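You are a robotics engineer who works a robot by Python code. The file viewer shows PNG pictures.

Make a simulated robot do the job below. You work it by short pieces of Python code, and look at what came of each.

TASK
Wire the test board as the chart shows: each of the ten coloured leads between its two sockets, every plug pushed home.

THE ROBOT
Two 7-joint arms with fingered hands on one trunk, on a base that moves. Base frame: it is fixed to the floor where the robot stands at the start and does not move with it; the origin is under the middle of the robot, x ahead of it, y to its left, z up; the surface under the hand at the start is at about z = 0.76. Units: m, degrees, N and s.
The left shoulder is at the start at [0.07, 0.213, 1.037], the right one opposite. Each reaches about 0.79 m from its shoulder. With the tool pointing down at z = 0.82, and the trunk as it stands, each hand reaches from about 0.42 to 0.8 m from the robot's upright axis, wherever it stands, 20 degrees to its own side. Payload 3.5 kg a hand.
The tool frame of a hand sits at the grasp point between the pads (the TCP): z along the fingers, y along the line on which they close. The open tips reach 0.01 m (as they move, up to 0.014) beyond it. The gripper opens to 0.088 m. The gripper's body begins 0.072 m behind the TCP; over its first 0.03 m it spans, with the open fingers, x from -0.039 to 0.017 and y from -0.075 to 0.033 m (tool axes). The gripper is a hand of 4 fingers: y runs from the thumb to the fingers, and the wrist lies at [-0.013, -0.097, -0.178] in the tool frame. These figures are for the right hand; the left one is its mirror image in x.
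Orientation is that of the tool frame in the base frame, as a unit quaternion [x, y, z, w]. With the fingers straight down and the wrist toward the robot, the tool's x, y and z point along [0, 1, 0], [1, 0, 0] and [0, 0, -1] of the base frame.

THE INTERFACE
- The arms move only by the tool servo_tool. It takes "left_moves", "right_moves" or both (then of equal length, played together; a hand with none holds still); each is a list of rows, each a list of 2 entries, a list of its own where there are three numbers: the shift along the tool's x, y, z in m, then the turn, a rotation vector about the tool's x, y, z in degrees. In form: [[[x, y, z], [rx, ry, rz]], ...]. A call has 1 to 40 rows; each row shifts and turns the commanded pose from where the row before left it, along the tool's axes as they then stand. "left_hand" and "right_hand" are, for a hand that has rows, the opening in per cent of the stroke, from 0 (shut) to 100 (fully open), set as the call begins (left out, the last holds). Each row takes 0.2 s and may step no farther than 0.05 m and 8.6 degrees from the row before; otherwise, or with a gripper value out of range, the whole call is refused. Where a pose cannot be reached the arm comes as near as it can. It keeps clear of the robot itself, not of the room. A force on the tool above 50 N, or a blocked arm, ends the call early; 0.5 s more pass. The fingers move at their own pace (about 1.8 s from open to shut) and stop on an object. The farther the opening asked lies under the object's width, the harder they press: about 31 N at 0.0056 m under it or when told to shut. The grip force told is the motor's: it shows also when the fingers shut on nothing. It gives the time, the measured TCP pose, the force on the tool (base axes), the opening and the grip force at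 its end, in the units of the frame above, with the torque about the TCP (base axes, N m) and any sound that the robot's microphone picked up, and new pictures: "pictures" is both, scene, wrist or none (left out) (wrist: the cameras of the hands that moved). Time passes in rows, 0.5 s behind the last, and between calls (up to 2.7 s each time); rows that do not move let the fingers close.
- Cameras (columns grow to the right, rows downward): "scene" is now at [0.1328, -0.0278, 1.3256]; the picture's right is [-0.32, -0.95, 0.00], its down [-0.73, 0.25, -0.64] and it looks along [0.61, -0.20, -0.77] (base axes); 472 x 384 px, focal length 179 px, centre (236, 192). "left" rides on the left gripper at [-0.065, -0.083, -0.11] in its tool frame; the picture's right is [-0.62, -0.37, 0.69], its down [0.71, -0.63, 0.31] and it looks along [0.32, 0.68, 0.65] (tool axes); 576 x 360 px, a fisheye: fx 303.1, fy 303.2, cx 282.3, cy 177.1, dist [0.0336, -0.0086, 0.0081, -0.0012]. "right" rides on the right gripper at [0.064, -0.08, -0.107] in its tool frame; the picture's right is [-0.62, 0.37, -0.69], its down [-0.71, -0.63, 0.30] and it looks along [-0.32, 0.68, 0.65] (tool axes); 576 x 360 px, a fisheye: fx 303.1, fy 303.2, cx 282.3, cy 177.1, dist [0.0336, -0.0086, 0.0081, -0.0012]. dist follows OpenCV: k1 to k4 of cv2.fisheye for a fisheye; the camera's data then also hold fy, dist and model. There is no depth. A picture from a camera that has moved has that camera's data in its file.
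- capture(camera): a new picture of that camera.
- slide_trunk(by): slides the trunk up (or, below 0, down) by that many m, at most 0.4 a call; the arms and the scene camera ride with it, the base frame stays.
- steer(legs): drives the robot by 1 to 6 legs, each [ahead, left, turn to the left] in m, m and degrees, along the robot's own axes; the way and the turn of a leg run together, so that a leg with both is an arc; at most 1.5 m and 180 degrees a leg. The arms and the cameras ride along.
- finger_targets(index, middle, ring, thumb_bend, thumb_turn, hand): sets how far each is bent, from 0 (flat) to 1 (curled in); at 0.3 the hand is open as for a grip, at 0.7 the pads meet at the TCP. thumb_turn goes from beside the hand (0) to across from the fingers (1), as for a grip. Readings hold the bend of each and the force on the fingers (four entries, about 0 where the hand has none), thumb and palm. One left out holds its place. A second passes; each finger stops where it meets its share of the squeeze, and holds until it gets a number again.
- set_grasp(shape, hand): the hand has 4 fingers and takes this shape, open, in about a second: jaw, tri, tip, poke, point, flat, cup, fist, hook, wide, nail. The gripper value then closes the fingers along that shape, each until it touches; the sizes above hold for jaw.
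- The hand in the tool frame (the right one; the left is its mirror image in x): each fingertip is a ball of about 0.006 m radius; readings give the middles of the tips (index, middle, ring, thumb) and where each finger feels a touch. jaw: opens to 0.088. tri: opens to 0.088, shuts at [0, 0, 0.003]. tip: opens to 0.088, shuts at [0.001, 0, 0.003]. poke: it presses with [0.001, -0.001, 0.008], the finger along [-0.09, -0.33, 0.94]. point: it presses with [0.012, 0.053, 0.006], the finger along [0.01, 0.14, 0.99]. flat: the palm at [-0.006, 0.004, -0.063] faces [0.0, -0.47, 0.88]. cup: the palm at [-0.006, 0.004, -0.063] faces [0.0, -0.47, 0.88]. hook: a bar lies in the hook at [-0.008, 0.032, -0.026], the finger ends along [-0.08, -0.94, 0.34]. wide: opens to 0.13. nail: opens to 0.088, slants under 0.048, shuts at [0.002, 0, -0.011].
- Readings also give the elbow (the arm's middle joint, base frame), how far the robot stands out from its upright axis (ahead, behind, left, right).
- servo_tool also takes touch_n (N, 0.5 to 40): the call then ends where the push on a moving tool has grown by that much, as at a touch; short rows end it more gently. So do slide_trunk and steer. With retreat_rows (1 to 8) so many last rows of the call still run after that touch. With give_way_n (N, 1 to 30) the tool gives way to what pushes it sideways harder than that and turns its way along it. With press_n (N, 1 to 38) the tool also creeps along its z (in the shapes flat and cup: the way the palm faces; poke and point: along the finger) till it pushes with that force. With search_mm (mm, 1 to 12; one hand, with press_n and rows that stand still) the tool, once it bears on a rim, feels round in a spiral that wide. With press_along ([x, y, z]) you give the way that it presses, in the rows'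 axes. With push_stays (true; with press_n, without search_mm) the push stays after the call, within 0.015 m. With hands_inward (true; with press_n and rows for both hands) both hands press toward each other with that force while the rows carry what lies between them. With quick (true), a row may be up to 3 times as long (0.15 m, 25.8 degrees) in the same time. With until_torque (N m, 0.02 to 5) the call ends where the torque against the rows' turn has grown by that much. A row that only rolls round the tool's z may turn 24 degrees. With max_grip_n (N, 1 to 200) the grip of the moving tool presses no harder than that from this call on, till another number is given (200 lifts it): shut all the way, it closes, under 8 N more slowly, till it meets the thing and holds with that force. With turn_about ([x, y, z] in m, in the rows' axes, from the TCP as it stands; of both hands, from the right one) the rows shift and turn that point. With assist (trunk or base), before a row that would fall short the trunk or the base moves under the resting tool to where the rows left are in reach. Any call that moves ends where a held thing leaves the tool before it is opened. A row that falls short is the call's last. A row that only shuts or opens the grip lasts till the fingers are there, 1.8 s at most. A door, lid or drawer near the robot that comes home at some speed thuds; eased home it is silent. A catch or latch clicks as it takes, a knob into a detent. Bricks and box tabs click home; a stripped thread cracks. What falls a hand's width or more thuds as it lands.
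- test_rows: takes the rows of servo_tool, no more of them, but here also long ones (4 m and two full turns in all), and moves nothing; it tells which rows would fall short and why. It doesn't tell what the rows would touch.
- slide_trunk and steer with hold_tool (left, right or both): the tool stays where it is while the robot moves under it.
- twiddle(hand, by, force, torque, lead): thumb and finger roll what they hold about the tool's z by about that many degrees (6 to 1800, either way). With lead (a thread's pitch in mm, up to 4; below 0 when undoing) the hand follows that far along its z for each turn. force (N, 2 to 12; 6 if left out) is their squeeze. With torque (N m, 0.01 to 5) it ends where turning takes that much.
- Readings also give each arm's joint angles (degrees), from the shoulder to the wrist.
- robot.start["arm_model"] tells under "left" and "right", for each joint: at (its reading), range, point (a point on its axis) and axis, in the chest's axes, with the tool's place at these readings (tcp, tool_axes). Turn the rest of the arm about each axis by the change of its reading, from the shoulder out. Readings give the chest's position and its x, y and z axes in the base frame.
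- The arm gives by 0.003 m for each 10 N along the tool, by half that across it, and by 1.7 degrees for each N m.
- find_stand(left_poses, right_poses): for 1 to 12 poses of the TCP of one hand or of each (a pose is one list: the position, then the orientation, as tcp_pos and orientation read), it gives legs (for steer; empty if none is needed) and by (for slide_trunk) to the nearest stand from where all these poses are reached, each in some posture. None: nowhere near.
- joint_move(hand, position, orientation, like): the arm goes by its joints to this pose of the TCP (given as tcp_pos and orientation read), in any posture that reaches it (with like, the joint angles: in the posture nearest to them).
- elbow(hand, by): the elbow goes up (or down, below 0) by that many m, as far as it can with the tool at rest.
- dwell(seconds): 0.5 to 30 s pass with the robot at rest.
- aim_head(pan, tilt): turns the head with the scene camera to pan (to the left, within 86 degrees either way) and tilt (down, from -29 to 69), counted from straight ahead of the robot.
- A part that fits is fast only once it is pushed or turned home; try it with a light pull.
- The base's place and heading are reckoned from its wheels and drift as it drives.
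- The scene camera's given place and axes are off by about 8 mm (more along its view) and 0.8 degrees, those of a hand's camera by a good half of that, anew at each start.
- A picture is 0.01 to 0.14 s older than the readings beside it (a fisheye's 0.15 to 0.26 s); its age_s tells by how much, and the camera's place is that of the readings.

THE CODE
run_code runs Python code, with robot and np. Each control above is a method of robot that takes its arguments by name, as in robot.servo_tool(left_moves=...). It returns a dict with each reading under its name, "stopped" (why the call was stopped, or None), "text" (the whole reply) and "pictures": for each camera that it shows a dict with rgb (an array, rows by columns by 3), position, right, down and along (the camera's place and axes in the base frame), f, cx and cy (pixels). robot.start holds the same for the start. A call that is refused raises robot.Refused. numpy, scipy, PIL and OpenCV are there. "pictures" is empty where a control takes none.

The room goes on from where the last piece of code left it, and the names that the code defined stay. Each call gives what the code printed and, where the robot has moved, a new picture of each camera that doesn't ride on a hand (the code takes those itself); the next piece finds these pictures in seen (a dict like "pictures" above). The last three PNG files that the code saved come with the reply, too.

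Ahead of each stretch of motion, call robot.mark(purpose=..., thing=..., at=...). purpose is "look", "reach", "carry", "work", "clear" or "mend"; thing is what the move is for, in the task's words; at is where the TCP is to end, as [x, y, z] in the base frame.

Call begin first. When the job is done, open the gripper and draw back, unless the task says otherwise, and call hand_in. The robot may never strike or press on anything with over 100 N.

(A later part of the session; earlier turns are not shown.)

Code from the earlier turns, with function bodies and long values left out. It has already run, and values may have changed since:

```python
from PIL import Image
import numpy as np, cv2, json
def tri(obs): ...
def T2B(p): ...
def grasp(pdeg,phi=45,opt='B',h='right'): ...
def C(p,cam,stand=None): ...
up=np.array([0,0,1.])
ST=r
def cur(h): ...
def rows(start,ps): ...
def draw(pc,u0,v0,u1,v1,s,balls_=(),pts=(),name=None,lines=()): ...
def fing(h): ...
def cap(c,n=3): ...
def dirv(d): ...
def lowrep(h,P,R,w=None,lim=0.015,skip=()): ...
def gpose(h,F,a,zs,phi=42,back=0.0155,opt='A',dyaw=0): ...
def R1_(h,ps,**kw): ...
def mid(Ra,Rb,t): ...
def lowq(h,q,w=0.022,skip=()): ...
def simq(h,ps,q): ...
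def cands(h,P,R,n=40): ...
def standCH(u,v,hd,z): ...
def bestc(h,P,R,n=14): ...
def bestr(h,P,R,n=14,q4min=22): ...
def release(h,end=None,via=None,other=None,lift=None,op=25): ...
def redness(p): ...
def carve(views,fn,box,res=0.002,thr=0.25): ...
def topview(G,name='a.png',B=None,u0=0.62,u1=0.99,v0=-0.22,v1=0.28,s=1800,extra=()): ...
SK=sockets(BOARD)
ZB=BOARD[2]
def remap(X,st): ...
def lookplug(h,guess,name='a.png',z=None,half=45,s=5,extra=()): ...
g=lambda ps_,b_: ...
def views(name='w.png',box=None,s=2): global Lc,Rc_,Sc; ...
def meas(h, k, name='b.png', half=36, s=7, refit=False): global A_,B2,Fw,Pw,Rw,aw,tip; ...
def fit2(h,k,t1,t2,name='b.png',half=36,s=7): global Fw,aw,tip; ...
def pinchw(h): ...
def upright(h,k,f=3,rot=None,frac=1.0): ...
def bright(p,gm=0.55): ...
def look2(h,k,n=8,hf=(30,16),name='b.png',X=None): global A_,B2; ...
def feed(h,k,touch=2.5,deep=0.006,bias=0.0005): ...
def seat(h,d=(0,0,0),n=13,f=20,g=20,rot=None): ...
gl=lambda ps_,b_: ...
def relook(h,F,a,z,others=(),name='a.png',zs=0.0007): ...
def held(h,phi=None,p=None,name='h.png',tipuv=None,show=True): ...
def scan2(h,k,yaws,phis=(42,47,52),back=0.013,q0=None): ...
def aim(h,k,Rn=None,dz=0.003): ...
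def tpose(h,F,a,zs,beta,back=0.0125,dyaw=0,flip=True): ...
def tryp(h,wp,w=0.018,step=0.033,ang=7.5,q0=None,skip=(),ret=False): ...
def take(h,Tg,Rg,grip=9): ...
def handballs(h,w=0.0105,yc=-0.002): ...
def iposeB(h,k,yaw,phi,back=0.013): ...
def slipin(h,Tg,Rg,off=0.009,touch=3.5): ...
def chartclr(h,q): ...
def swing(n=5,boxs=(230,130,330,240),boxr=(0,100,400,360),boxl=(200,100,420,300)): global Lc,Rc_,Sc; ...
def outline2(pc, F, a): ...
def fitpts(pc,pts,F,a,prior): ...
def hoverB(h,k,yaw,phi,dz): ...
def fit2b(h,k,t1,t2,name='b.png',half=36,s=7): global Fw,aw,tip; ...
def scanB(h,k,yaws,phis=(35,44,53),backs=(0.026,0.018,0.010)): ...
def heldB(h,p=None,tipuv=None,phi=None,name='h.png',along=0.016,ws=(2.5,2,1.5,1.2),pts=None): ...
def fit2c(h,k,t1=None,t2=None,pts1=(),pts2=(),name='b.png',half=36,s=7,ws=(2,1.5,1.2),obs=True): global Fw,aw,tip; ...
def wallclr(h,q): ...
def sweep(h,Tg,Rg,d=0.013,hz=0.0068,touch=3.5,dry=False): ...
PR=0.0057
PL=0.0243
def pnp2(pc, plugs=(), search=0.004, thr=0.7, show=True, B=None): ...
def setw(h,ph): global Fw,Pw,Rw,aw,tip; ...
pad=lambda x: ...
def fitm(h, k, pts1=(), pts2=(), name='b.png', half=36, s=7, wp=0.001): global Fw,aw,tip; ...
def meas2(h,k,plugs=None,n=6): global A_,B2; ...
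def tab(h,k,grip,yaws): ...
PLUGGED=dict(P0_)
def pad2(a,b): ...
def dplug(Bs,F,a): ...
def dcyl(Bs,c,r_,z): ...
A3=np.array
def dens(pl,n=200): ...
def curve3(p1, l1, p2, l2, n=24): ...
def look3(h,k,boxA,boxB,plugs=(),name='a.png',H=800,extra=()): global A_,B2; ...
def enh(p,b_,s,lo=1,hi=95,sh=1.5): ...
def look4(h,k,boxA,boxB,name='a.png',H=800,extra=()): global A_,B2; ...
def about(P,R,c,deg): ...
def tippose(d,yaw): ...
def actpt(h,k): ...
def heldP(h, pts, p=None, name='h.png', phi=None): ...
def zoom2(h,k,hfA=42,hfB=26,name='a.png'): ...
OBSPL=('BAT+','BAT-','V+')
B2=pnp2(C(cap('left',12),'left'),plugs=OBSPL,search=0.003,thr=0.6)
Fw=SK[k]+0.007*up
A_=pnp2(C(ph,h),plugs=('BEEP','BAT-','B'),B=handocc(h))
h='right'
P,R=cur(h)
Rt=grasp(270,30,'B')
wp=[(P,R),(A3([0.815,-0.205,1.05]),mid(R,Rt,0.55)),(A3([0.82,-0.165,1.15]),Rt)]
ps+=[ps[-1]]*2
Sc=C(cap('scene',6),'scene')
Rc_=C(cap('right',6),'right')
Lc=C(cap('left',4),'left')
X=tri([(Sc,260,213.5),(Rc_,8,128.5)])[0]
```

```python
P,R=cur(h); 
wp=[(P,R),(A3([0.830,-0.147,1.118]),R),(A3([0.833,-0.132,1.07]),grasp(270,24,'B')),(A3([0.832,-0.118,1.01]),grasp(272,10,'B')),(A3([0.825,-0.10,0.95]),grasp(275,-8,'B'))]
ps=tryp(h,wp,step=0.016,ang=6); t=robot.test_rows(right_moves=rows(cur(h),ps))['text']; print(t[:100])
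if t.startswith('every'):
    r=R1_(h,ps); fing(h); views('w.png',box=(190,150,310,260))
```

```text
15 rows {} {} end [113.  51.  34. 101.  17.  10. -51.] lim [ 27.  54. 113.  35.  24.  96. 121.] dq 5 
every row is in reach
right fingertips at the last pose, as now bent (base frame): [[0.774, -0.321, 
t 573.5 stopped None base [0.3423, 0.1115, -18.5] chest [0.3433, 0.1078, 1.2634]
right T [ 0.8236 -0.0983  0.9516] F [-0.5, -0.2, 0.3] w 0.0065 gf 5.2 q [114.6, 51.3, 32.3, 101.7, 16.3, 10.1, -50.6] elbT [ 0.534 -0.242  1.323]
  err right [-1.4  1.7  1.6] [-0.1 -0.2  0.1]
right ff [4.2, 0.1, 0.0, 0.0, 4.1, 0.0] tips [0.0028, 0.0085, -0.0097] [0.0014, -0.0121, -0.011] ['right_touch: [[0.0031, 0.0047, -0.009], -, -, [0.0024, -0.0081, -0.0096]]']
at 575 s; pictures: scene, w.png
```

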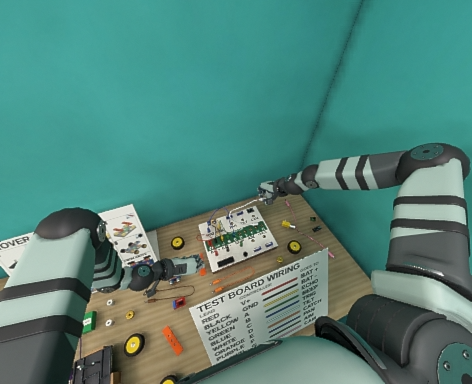

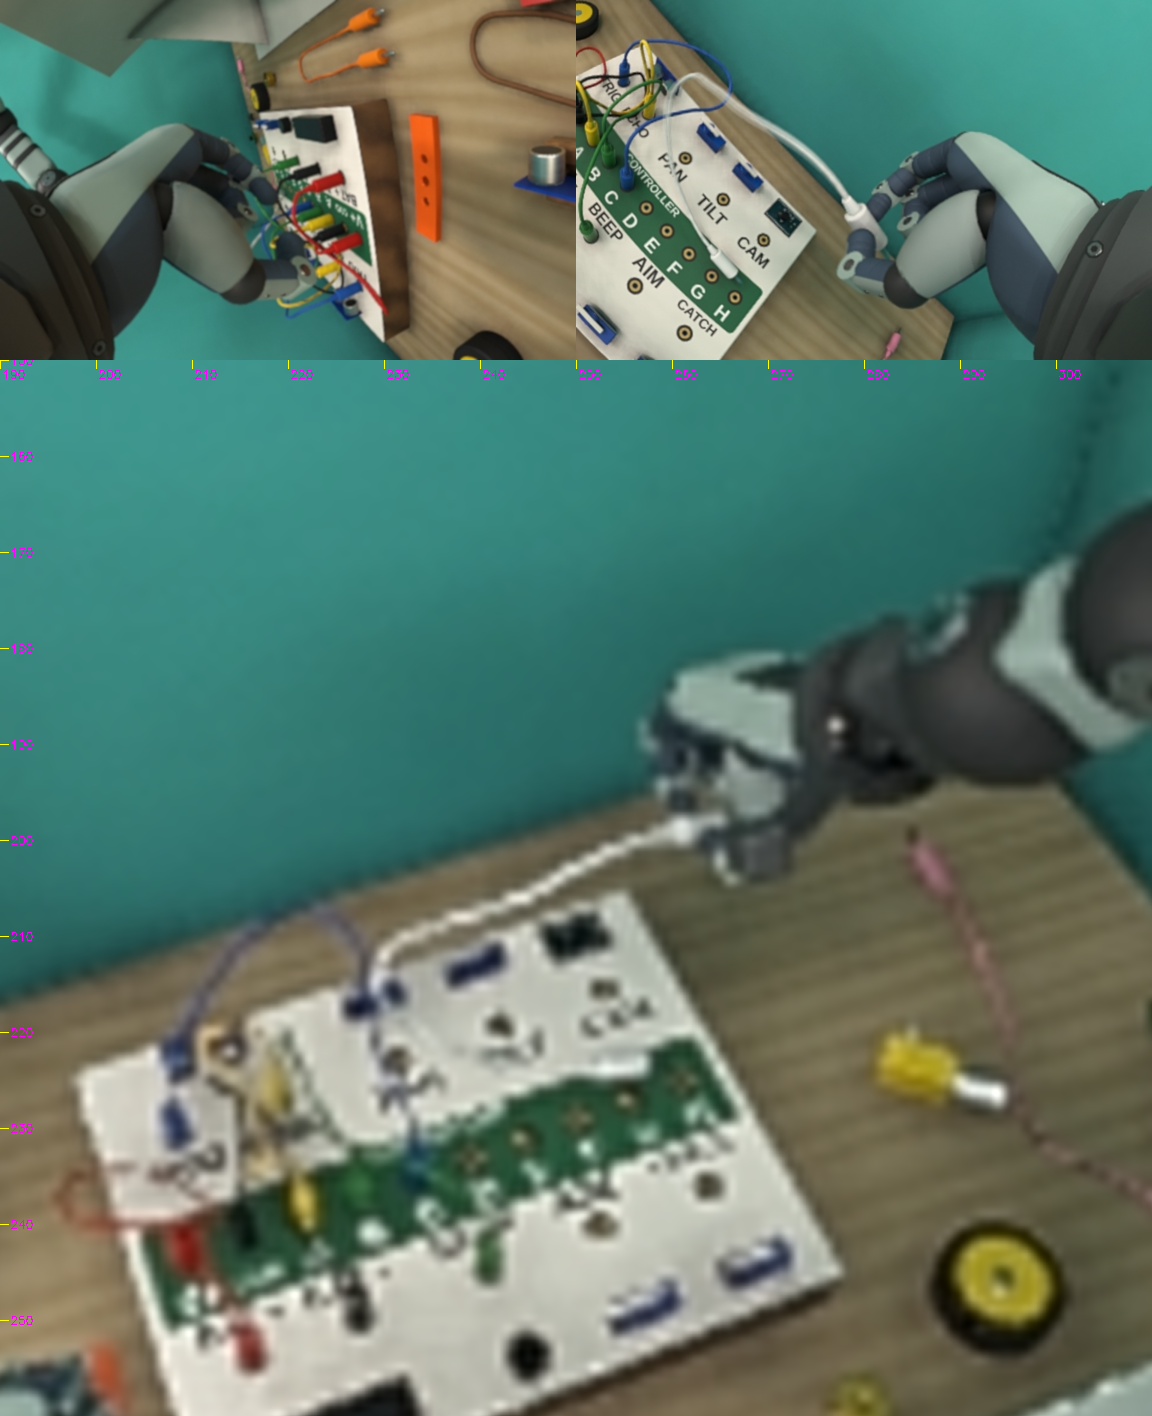

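```python
heldB(h); k='D'; P,R=cur(h)
for yaw in (100,108,115):
    Ph,Rh=hoverB(h,k,yaw,35,0.010); wp=[(P,R),((P+Ph)/2+A3([0,-0.005,-0.005]),mid(R,Rh,0.7)),(Ph+0.012*up,Rh),(Ph,Rh)]
    ps,Q=tryp(h,wp,step=0.018,ang=6,ret=True); Pi,Ri=iposeB(h,k,yaw,39,0.016); Q2,W,bad=simq(h,[(Pi,Ri)],Q[-1]); print(yaw,chartclr(h,Q[-1]),W,lowrep(h,Pi,Ri,0.008,lim=0.02))
```

```text
phiB 15.5 skew 2.8 off 0.8 along 16.1 [(14, 14)]
13 rows {'chart': 0.019} {'BEEP': 0.013, 'C': 0.012} end [ 64.  41.  51.  69. -28. -22. -37.] lim [ 58.  64.  96.  44.  56.  93. 122.] dq 6 
100 (0.019, 9, array([ 0.602, -0.188,  1.064,  0.049])) {'chart': 0.015, 'sheet': 0.349, 'rwall': 0.169, 'bwall': 0.161} {'board': (0.002, 44), 'C': (0.017, 24)}
13 rows {'chart': 0.027} {'C': 0.01} end [ 64.  39.  53.  62. -26. -33. -39.] lim [ 58.  62.  94.  44.  58.  82. 121.] dq 6 
108 (0.027, 9, array([ 0.614, -0.184,  1.061,  0.049])) {'chart': 0.021, 'sheet': 0.347, 'rwall': 0.181, 'bwall': 0.154} {'board': (0.002, 44), 'C': (0.016, 24)}
13 rows {'chart': 0.031} {'C': 0.009} end [ 63.  36.  56.  55. -23. -43. -41.] lim [ 57.  59.  91.  44.  61.  72. 120.] dq 7 
115 (0.031, 8, array([ 0.605, -0.179,  1.082,  0.051])) {'chart': 0.024, 'sheet': 0.346, 'rwall': 0.195, 'bwall': 0.148} {'board': (0.002, 44), 'C': (0.014, 24)}
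at 575 s; pictures: h.png
```

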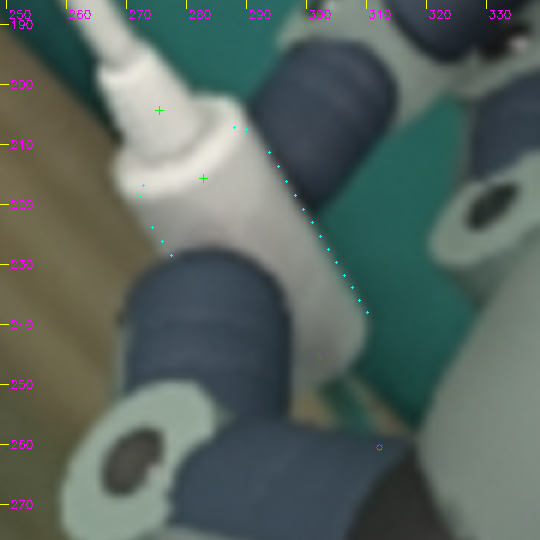

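```python
YAW=112; Ph,Rh=hoverB(h,k,YAW,32,0.010); wp=[(P,R),((P+Ph)/2+A3([0,-0.008,-0.008]),mid(R,Rh,0.7)),(Ph+0.012*up,Rh),(Ph,Rh)]
ps=tryp(h,wp,step=0.016,ang=6); t=robot.test_rows(right_moves=rows(cur(h),ps))['text']; print(t[:100], lowrep(h,Ph,Rh,0.008,lim=0.02))
if t.startswith('every'):
    r=R1_(h,ps+[ps[-1]]); fing(h); print(chartclr(h,ST['right_joint angles'])); meas2(h,k,PLUGGED[-6:]); zoom2(h,k); Image.fromarray(np.hstack([A_['rgb'],B2['rgb']])).save('w.png')
```

```text
14 rows {'chart': 0.02} {'C': 0.011} end [ 60.  37.  58.  54. -25. -43. -38.] lim [ 58.  60.  89.  44.  59.  72. 120.] dq 6 
every row is in reach
right fingertips at the last pose, as now bent (base frame): [[0.772, -0.19, 0 {'C': (0.011, 24)}
t 578.1 stopped None base [0.3423, 0.1115, -18.5] chest [0.3434, 0.108, 1.2634]
right T [0.7858 0.0326 0.8278] F [-0.3, -0.3, 0.0] w 0.006 gf 5.3 q [60.1, 36.7, 57.3, 53.5, -26.6, -43.8, -36.4] elbT [ 0.559 -0.181  1.123]
  err right [ 1.4 -0.4 -0.2] [0.5 0.4 0.1]
right ff [4.4, 0.0, 0.0, 0.0, 4.3, 0.0] tips [0.0027, 0.007, -0.0111] [0.0014, -0.0121, -0.011] ['right_touch: [[0.0031, 0.0041, -0.0083], -, -, [0.0025, -0.0078, -0.0103]]']
(0.02, 8, array([ 0.599, -0.181,  1.074,  0.051]))
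Traceback (most recent call last):
  File "code347", line 4, in <module>
    r=R1_(h,ps+[ps[-1]]); fing(h); print(chartclr(h,ST['right_joint angles'])); meas2(h,k,PLUGGED[-6:]); zoom2(h,k); Image.fromarray(np.hstack([A_['rgb'],B2['rgb']])).save('w.png')
                                                                                          ~~~~~~~^^^^^
KeyError: slice(-6, None, None)
at 578 s; pictures: scene
```

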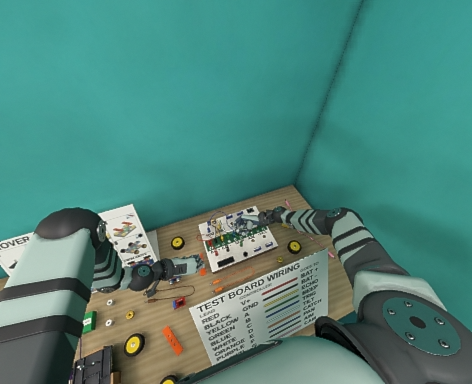

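```python
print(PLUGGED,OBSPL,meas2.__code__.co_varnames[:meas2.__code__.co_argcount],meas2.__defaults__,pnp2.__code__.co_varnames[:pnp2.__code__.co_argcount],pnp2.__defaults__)
meas2(h,k,('C','B','A','BEEP')); zoom2(h,k); Image.fromarray(np.hstack([A_['rgb'],B2['rgb']])).save('w.png')
```

```text
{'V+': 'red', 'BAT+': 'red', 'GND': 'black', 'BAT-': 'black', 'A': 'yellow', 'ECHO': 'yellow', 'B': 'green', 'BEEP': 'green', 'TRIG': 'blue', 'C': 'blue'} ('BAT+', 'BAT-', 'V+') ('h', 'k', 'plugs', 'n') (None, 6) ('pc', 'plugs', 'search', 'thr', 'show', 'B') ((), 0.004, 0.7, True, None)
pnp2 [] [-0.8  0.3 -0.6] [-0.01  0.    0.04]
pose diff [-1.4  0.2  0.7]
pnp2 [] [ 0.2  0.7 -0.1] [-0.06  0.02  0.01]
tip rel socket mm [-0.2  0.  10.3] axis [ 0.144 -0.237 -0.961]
at 579 s; pictures: b.png, a.png, w.png
```

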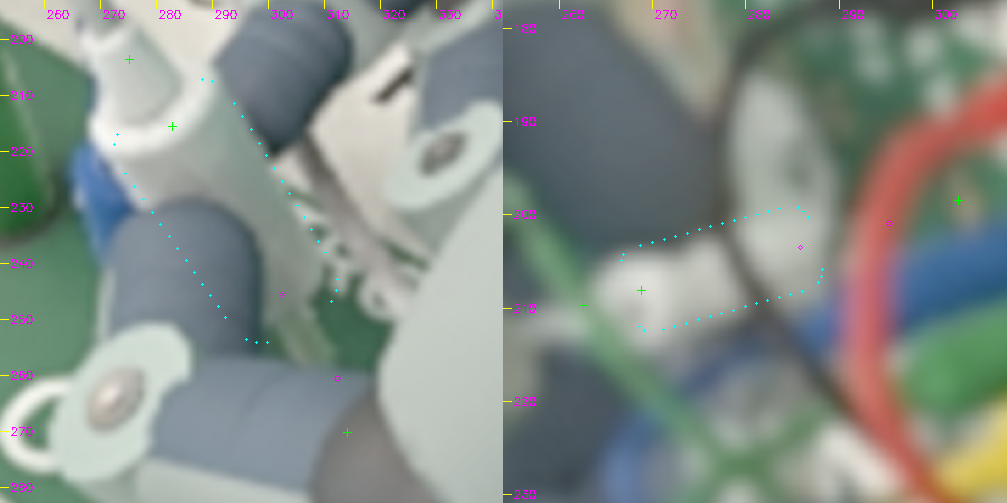

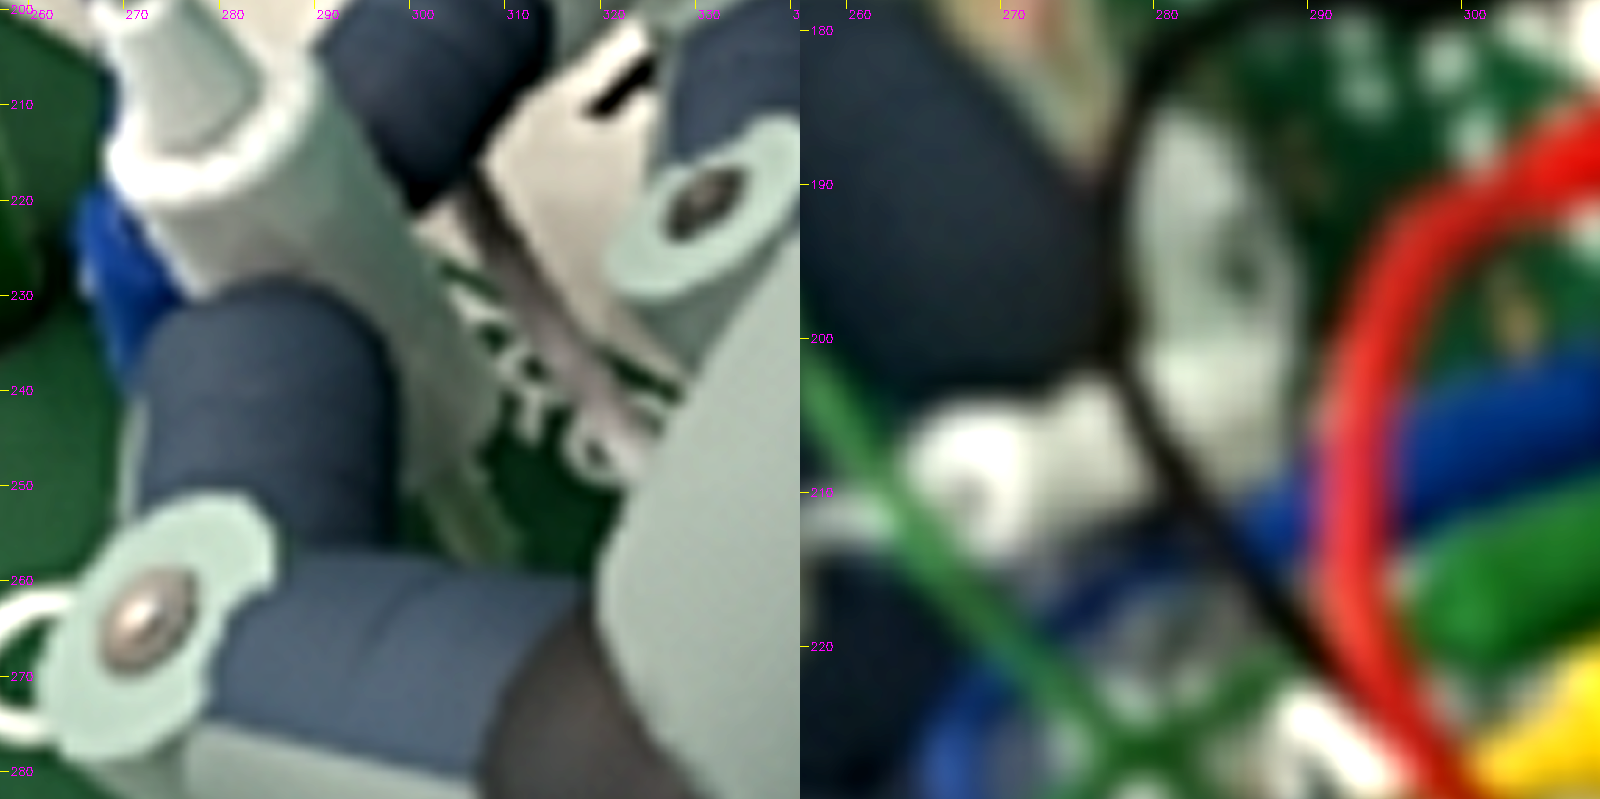

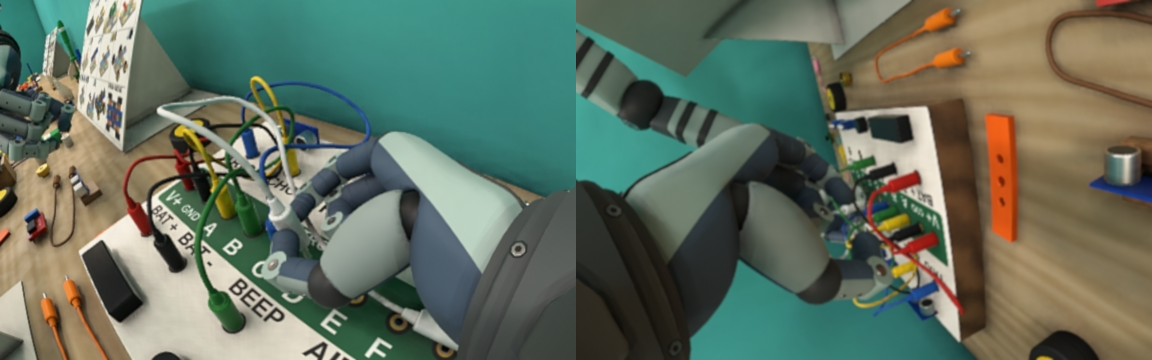

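```python
fitm(h,k,[(-PL,(279.5,211.0)),(0.010,(307.8,256.3)),(0.0,(301.3,245.5))],[(-PL,(268.2,208.8)),(-0.003,(284,204.8))])
```

```text
tip [-1.7 -0.9 12. ] axis [ 0.093 -0.316 -0.944] res [ 0.5  0.7  0.4  0.2 -0.6 -0.9  0.3  0.4 -1.3 -0.8] phi 12.3 skew -1.6 along 14.6 pinch off [ 0.1  2.1 -0.7]
at 579 s; pictures: b.png
```

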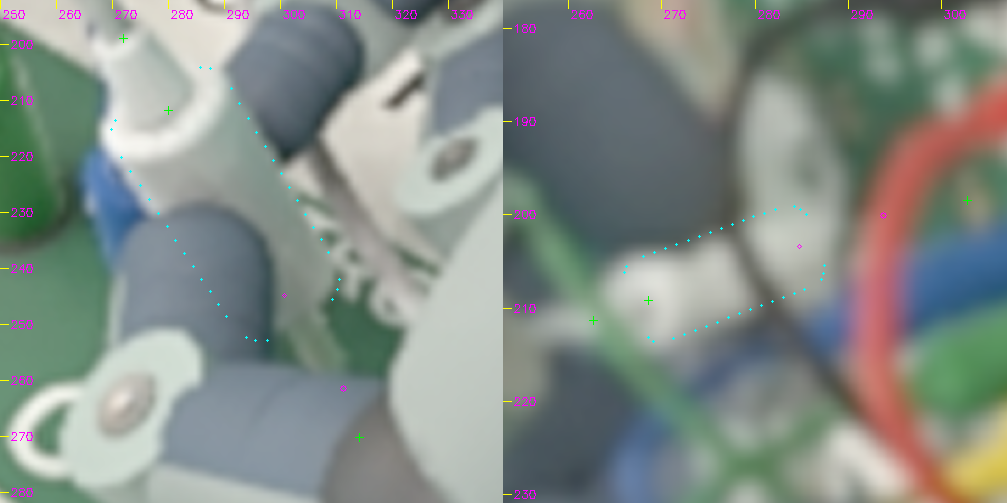

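```python
robot.mark(purpose='work',thing='push the white plug into socket D',at=list(T2B(SK[k]+0.008*up)))
r=R1_(h,aim(h,k),touch_n=3); fing(h); meas2(h,k,('C','B','A','BEEP')); zoom2(h,k)
```

```text
t 580.9 stopped None base [0.3423, 0.1115, -18.5] chest [0.3435, 0.108, 1.2634]
right T [0.7872 0.0315 0.8182] F [-0.3, 0.1, -0.7] w 0.006 gf 5.5 q [57.7, 34.8, 58.9, 49.1, -26.9, -45.7, -36.1] elbT [ 0.554 -0.177  1.115]
  err right [-0.4 -1.5 -0.7] [-0.1  0.1 -0. ]
right ff [4.2, 0.0, 0.1, 0.0, 4.1, 0.0] tips [0.0027, 0.007, -0.0111] [0.0014, -0.0121, -0.011] ['right_touch: [[0.003, 0.0048, -0.0086], -, -, [0.0021, -0.0078, -0.0105]]']
pnp2 [] [-0.8 -0.4  0.1] [0.03 0.01 0.06]
pose diff [-0.5  0.8  0.1]
pnp2 [] [0.2 0.7 0.1] [-0.07  0.02  0.  ]
tip rel socket mm [ 0.6 -1.5  1.8] axis [ 0.092 -0.315 -0.945]
at 581 s; pictures: scene, b.png, a.png
```

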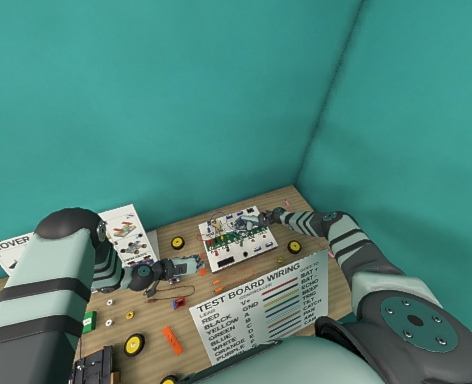

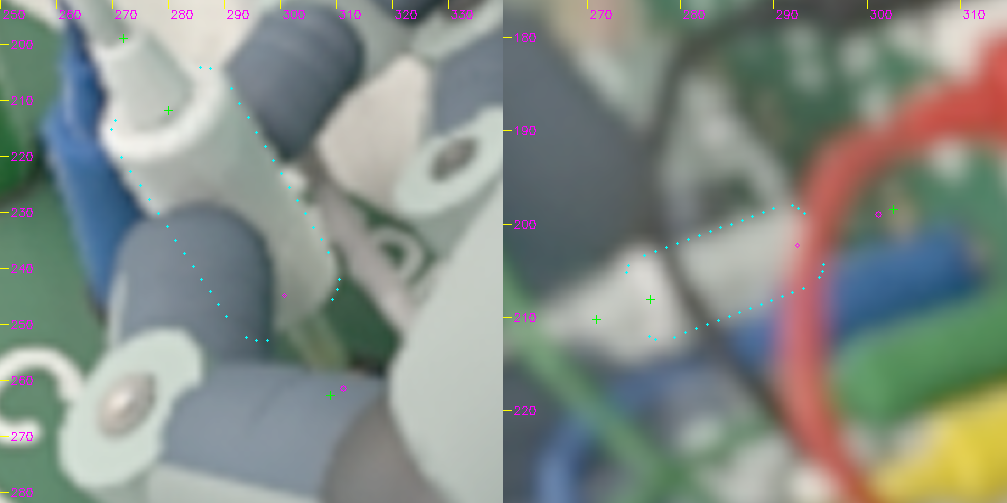

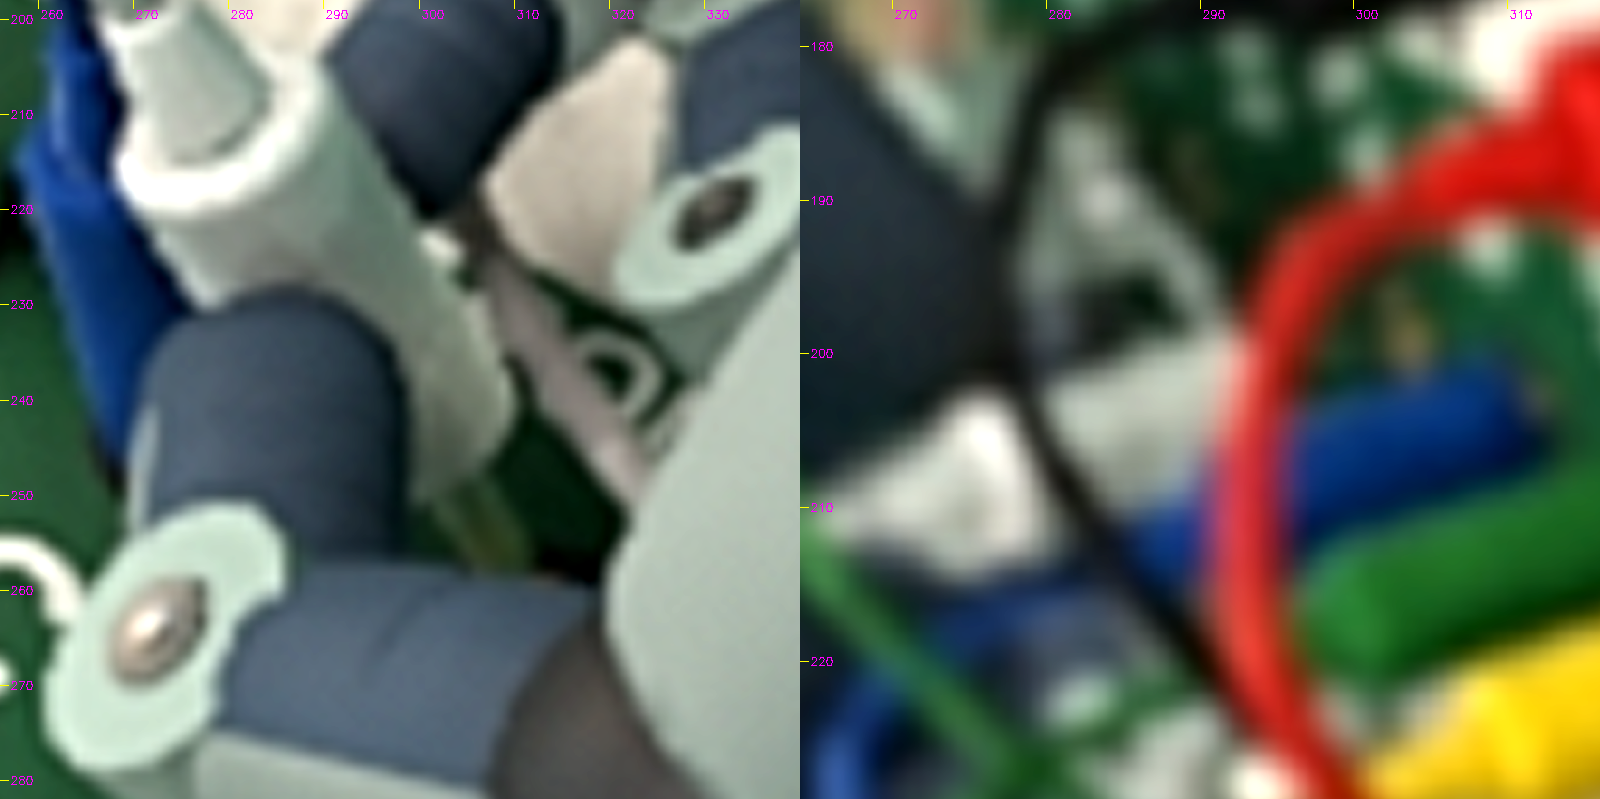

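```python
feed(h,k,touch=2); meas2(h,k,('C','B','A','BEEP'))
```

```text
t 583.1 stopped stopped in row 9 (right hand): the force on the tool changed by as much as was asked; the commanded pose now lies on the row's line, as far along as the tool got base [0.3423, 0.1115, -18.5] chest [0.3432, 0.1084, 1.2634]
right T [0.7875 0.034  0.8148] F [-0.6, 1.2, 2.7] w 0.0058 gf 7.1 q [57.1, 34.2, 59.2, 48.1, -27.0, -45.8, -36.1] elbT [ 0.557 -0.168  1.109]
  err right [0.8 1.3 3.6] [0. 0. 0.]
tip rel socket mm [ 0.9  1.1 -1.6] F [-0.6, 1.2, 2.7]
right ff [6.8, 0.0, 0.0, 0.0, 6.3, 0.0] tips [0.0031, 0.0069, -0.0099] [0.0017, -0.0122, -0.012] ['right_touch: [[0.0022, 0.0037, -0.0086], -, -, [0.0026, -0.0071, -0.0104]]']
pnp2 [] [-1.5  0.4 -0.6] [-0.02 -0.01  0.05]
pose diff [-1.3  1.2  0.8]
pnp2 [] [ 0.2  0.7 -0.2] [-0.06  0.02  0.01]
tip rel socket mm [ 0.1  1.5 -0.9] axis [ 0.092 -0.316 -0.944]
at 583 s; pictures: scene, b.png
```

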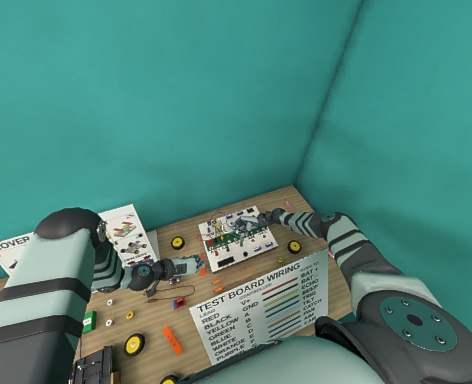

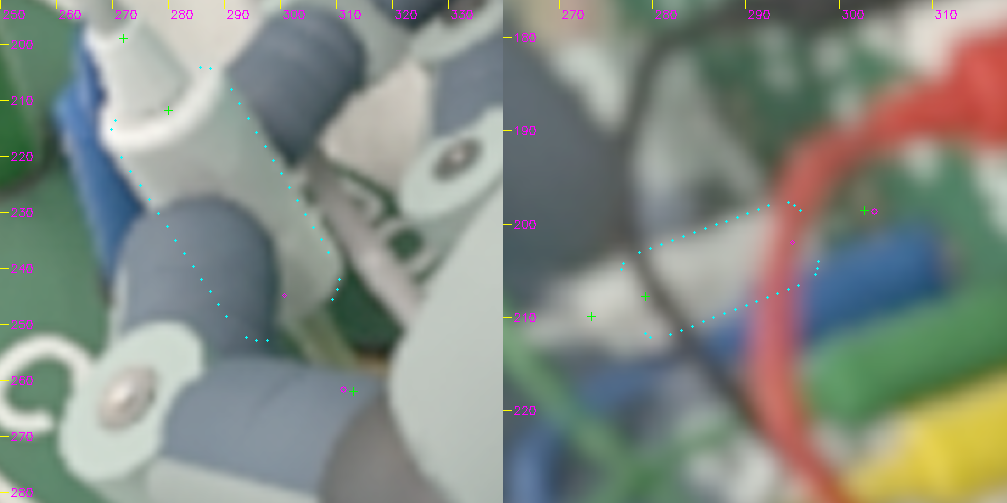

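```python
r=upright(h,k,f=3,rot=grasp(YAW,42,'A',h)); meas2(h,k,('C','B','A','BEEP')); zoom2(h,k); print('pinch',np.round((pinchw(h)-SK[k])*1e3,1))
```

```text
pinch offset mm [  2.6 -10.6   0. ] height 26.4 by touch [  2.7  -8.4 -27.1]
t 585.3 stopped None base [0.3423, 0.1115, -18.5] chest [0.3433, 0.1087, 1.2635]
right T [0.79   0.0221 0.8129] F [1.2, 2.8, 3.7] w 0.0036 gf 11.2 q [72.2, 37.9, 43.6, 66.9, -20.7, -25.3, -46.6] elbT [ 0.574 -0.195  1.167]
  err right [-1.   0.6 -0.6] [-0.1 -0.1  0. ]
right ff [12.0, 0.1, 0.0, 0.0, 11.3, 0.0] tips [0.0048, 0.0068, -0.0086] [0.0018, -0.0119, -0.0108] ['right_touch: [[0.0015, 0.0039, -0.006], -, -, [0.0013, -0.0084, -0.0075]]']
[] mean F (T) [-0.9  1.1  2.4]
pnp2 [] [-1.8 -0.3  0.2] [0.01 0.02 0.09]
pose diff [-0.5  1.5  0. ]
pnp2 [] [0.2 0.7 0.1] [-0.08  0.02  0.  ]
tip rel socket mm [  5.4 -15.1   1.6] axis [ 0.194 -0.554 -0.81 ]
pinch [-1.1  0.1 24.7]
at 586 s; pictures: scene, b.png, a.png
```

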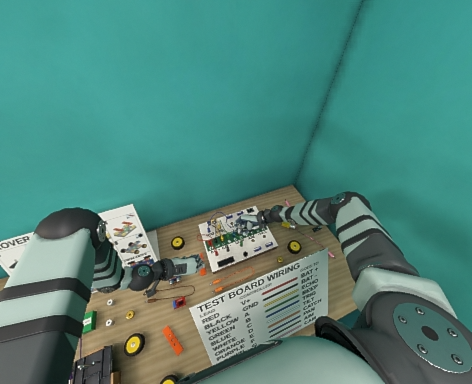

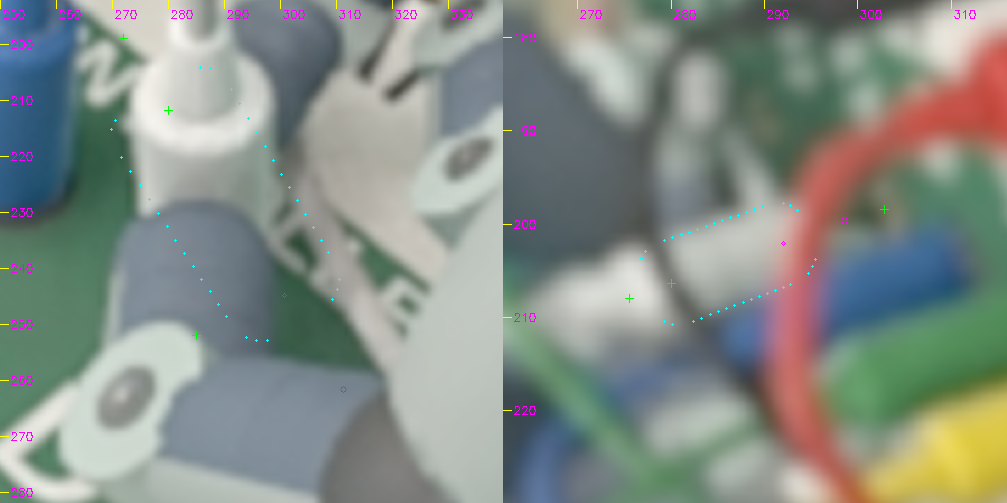

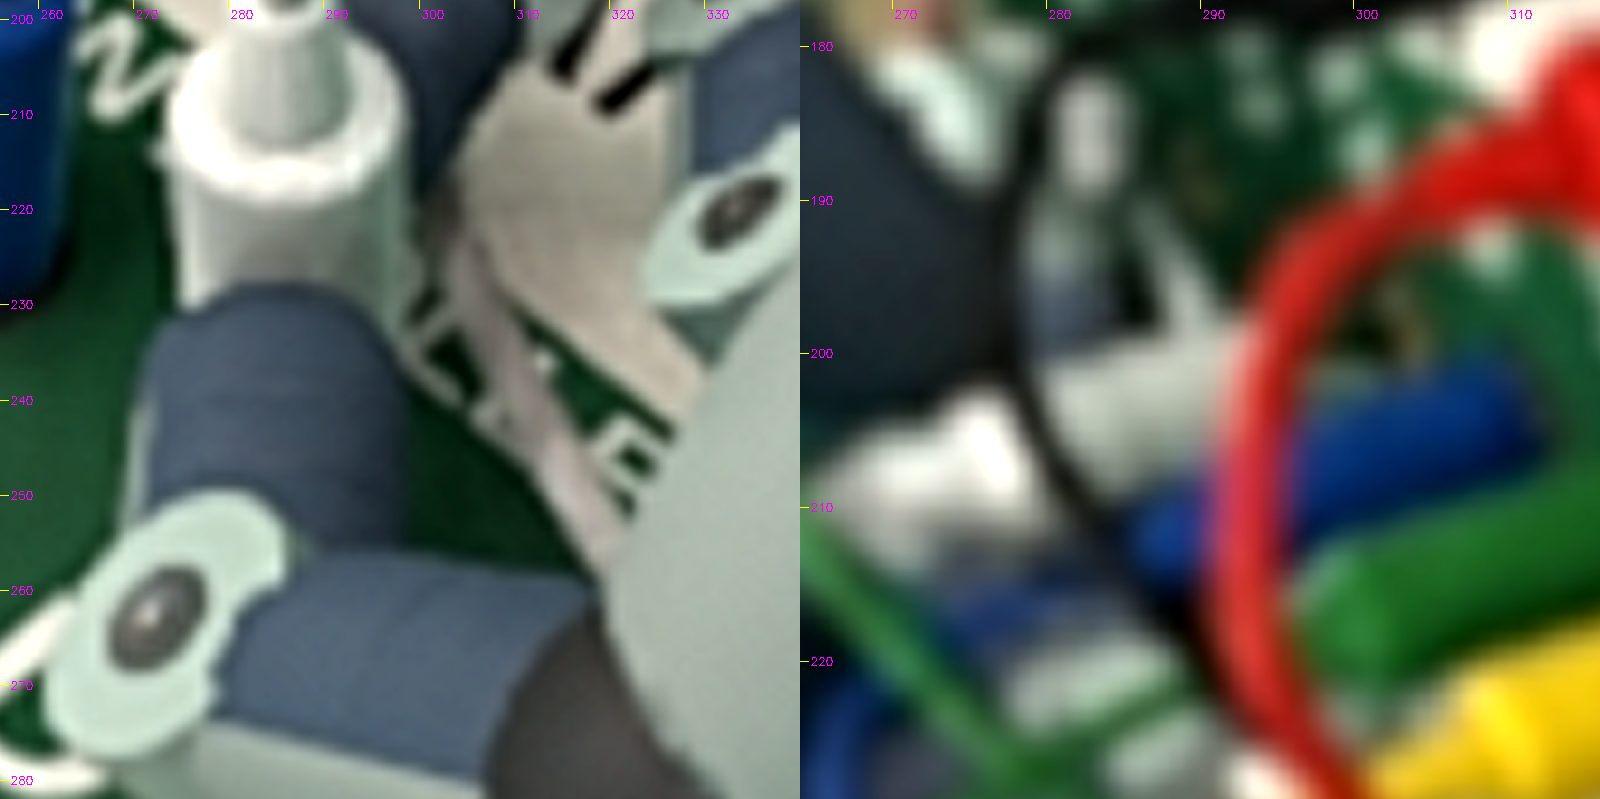

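```python
fitm(h,k,[(-PL,(286,210)),(-0.010,(287.3,228))],[(-PL,(276.8,206.8)),(-0.004,(290.5,203.0)),(0.006,(298,201.2))],wp=0.002)
print(np.round((Fw-SK[k])*1e3,1))
```

```text
tip [ 2.3 -1.9 -1.3] axis [ 0.105 -0.133 -0.986] res [-0.1  0.1  0.2 -0.2 -0.4  0.1  0.5 -0.1 -0.1 -0.3] phi 38.8 skew 2.6 along 11.9 pinch off [ 0.6  1.4 -0.1]
[ 0.8 -0.  12.8]
at 586 s; pictures: b.png
```

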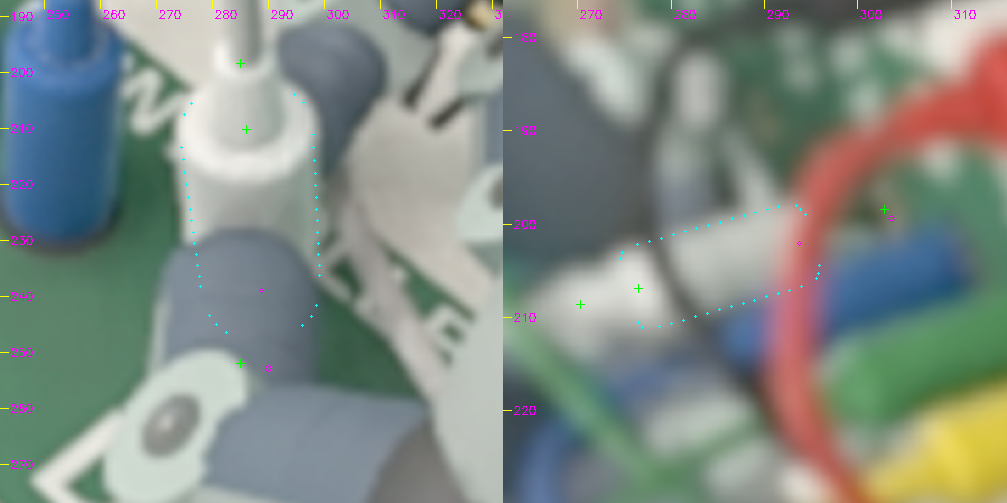

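```python
r=seat(h,d=(0.0005,-0.0005,0),n=10,f=25,g=30,rot=grasp(YAW,39,'A',h)); meas2(h,k,('C','B','A','BEEP')); zoom2(h,k); print('pinch',np.round((pinchw(h)-SK[k])*1e3,1))
```

```text
t 588.2 stopped None base [0.3423, 0.1115, -18.5] chest [0.34, 0.1102, 1.2633]
right T [0.7935 0.0207 0.7951] F [-5.5, -0.2, 24.1] w 0.0044 gf 29.6 q [69.2, 35.3, 43.7, 62.0, -21.9, -24.5, -47.4] elbT [ 0.577 -0.18   1.153]
  err right [  2.8  -0.4 -17.5] [ 0.4 -0.9  0. ]
right ff [29.4, 0.0, 0.0, 0.1, 36.1, 0.0] tips [0.0025, 0.0052, -0.0112] [0.0082, -0.0113, -0.0111] ['right_touch: [[0.0027, 0.002, -0.0074], -, -, [0.007, -0.0082, -0.0094]]']
['heard: snap'] moved mm [  3.5  -1.4 -17.8] F (T) [-5.2 -1.7 24.1]
pnp2 [] [-1.5  0.  -0.4] [-0.03  0.04  0.12]
pose diff [-1.   0.7 -0.1]
pnp2 ['D'] [ 0.6 -1.5  0.3] [-0.64  0.59 -0.07]
tip rel socket mm [  5.9  -4.8 -18.9] axis [ 0.136 -0.171 -0.976]
pinch [ 0.6 -1.   9.8]
at 589 s; pictures: scene, b.png, a.png
```

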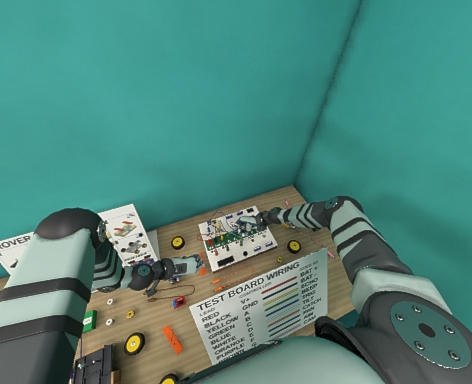

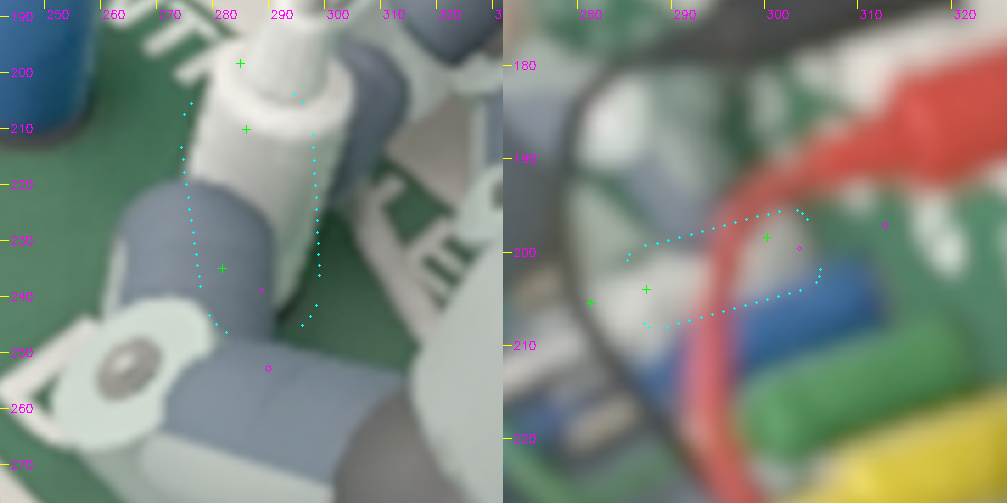

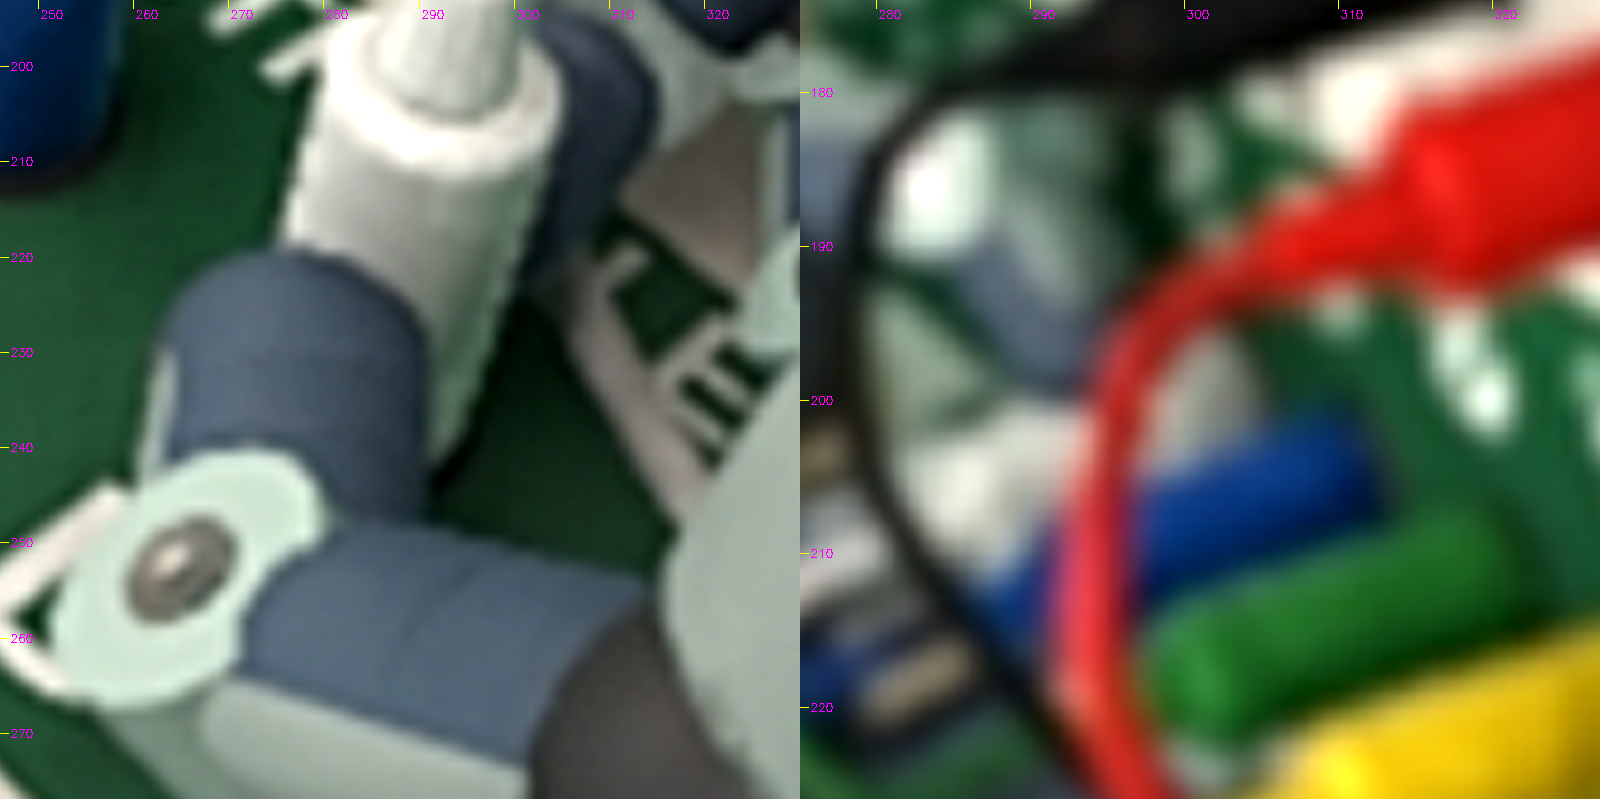

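```python
PLUGGED['D']='white'
Fg=A3([0.803,-0.078,ZB+PR]); ag=dirv(255); Tg,Rg=gpose(h,Fg,ag,ZB,phi=8,opt='B'); print(Tg,lowrep(h,Tg,Rg,0.022,lim=0.03))
P,R=cur(h); end=(Tg+0.04*up,Rg); via=[(A3([0.797,-0.012,0.85]),mid(R,Rg,0.25))]
ps=release(h,end,via); Q,W,bad=simq(h,ps,ST['right_joint angles']); print(len(ps),W,bad,np.round(Q[-1]))
t=robot.test_rows(right_moves=rows(cur(h),ps))['text']; print(t[:60])
if t.startswith('every'):
    r=R1_(h,ps,right_hand=25); fing(h); views('w.png',box=(190,150,310,260))
```

```text
[ 0.80799066 -0.067102    0.79173048] {'board': (-0.0, 17), 'mCAM': (0.03, 28)}
t 589.9 stopped None base [0.3424, 0.1115, -18.5] chest [0.3424, 0.11, 1.2628]
right T [0.7938 0.0181 0.7965] F [-1.7, -1.1, 5.0] w 0.0024 gf 29.5 q [70.7, 36.0, 42.8, 64.3, -21.0, -23.5, -47.6] elbT [ 0.579 -0.184  1.16 ]
  err right [ 0.3 -2.6 -8.7] [-0.4  0.6 -0.2]
right ff [28.4, 0.0, 0.1, 0.1, 31.1, 0.1] tips [0.0028, 0.0063, -0.0102] [0.0082, -0.0113, -0.0111] ['right_touch: [[0.003, 0.0034, -0.0074], -, -, [0.0077, -0.0079, -0.0091]]']
14 {'chart': 0.05, 'sheet': 0.343, 'rwall': 0.15, 'bwall': 0.146} 6.906581698286334e-05 [ 92.  27.  39.  92.  38.  37. -16.]
every row is in reach
right fingertips at the last pose, as 
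t 594.0 stopped None base [0.3423, 0.1115, -18.5] chest [0.3439, 0.1097, 1.2628]
right T [ 0.8064 -0.0636  0.8281] F [-0.1, -0.9, 0.3] w 0.0227 gf 0.0 q [91.9, 26.6, 39.8, 93.3, 39.4, 38.8, -15.3] elbT [ 0.621 -0.145  1.249]
  err right [-1.6  3.5 -3.6] [-0.1 -0.  -0.1]
right ff [0.1, 0.2, 0.0, 0.0, 0.0, 0.0] tips [0.0013, 0.0168, -0.0096] [0.0019, -0.0184, -0.0106] []
at 594 s; pictures: scene, w.png
```

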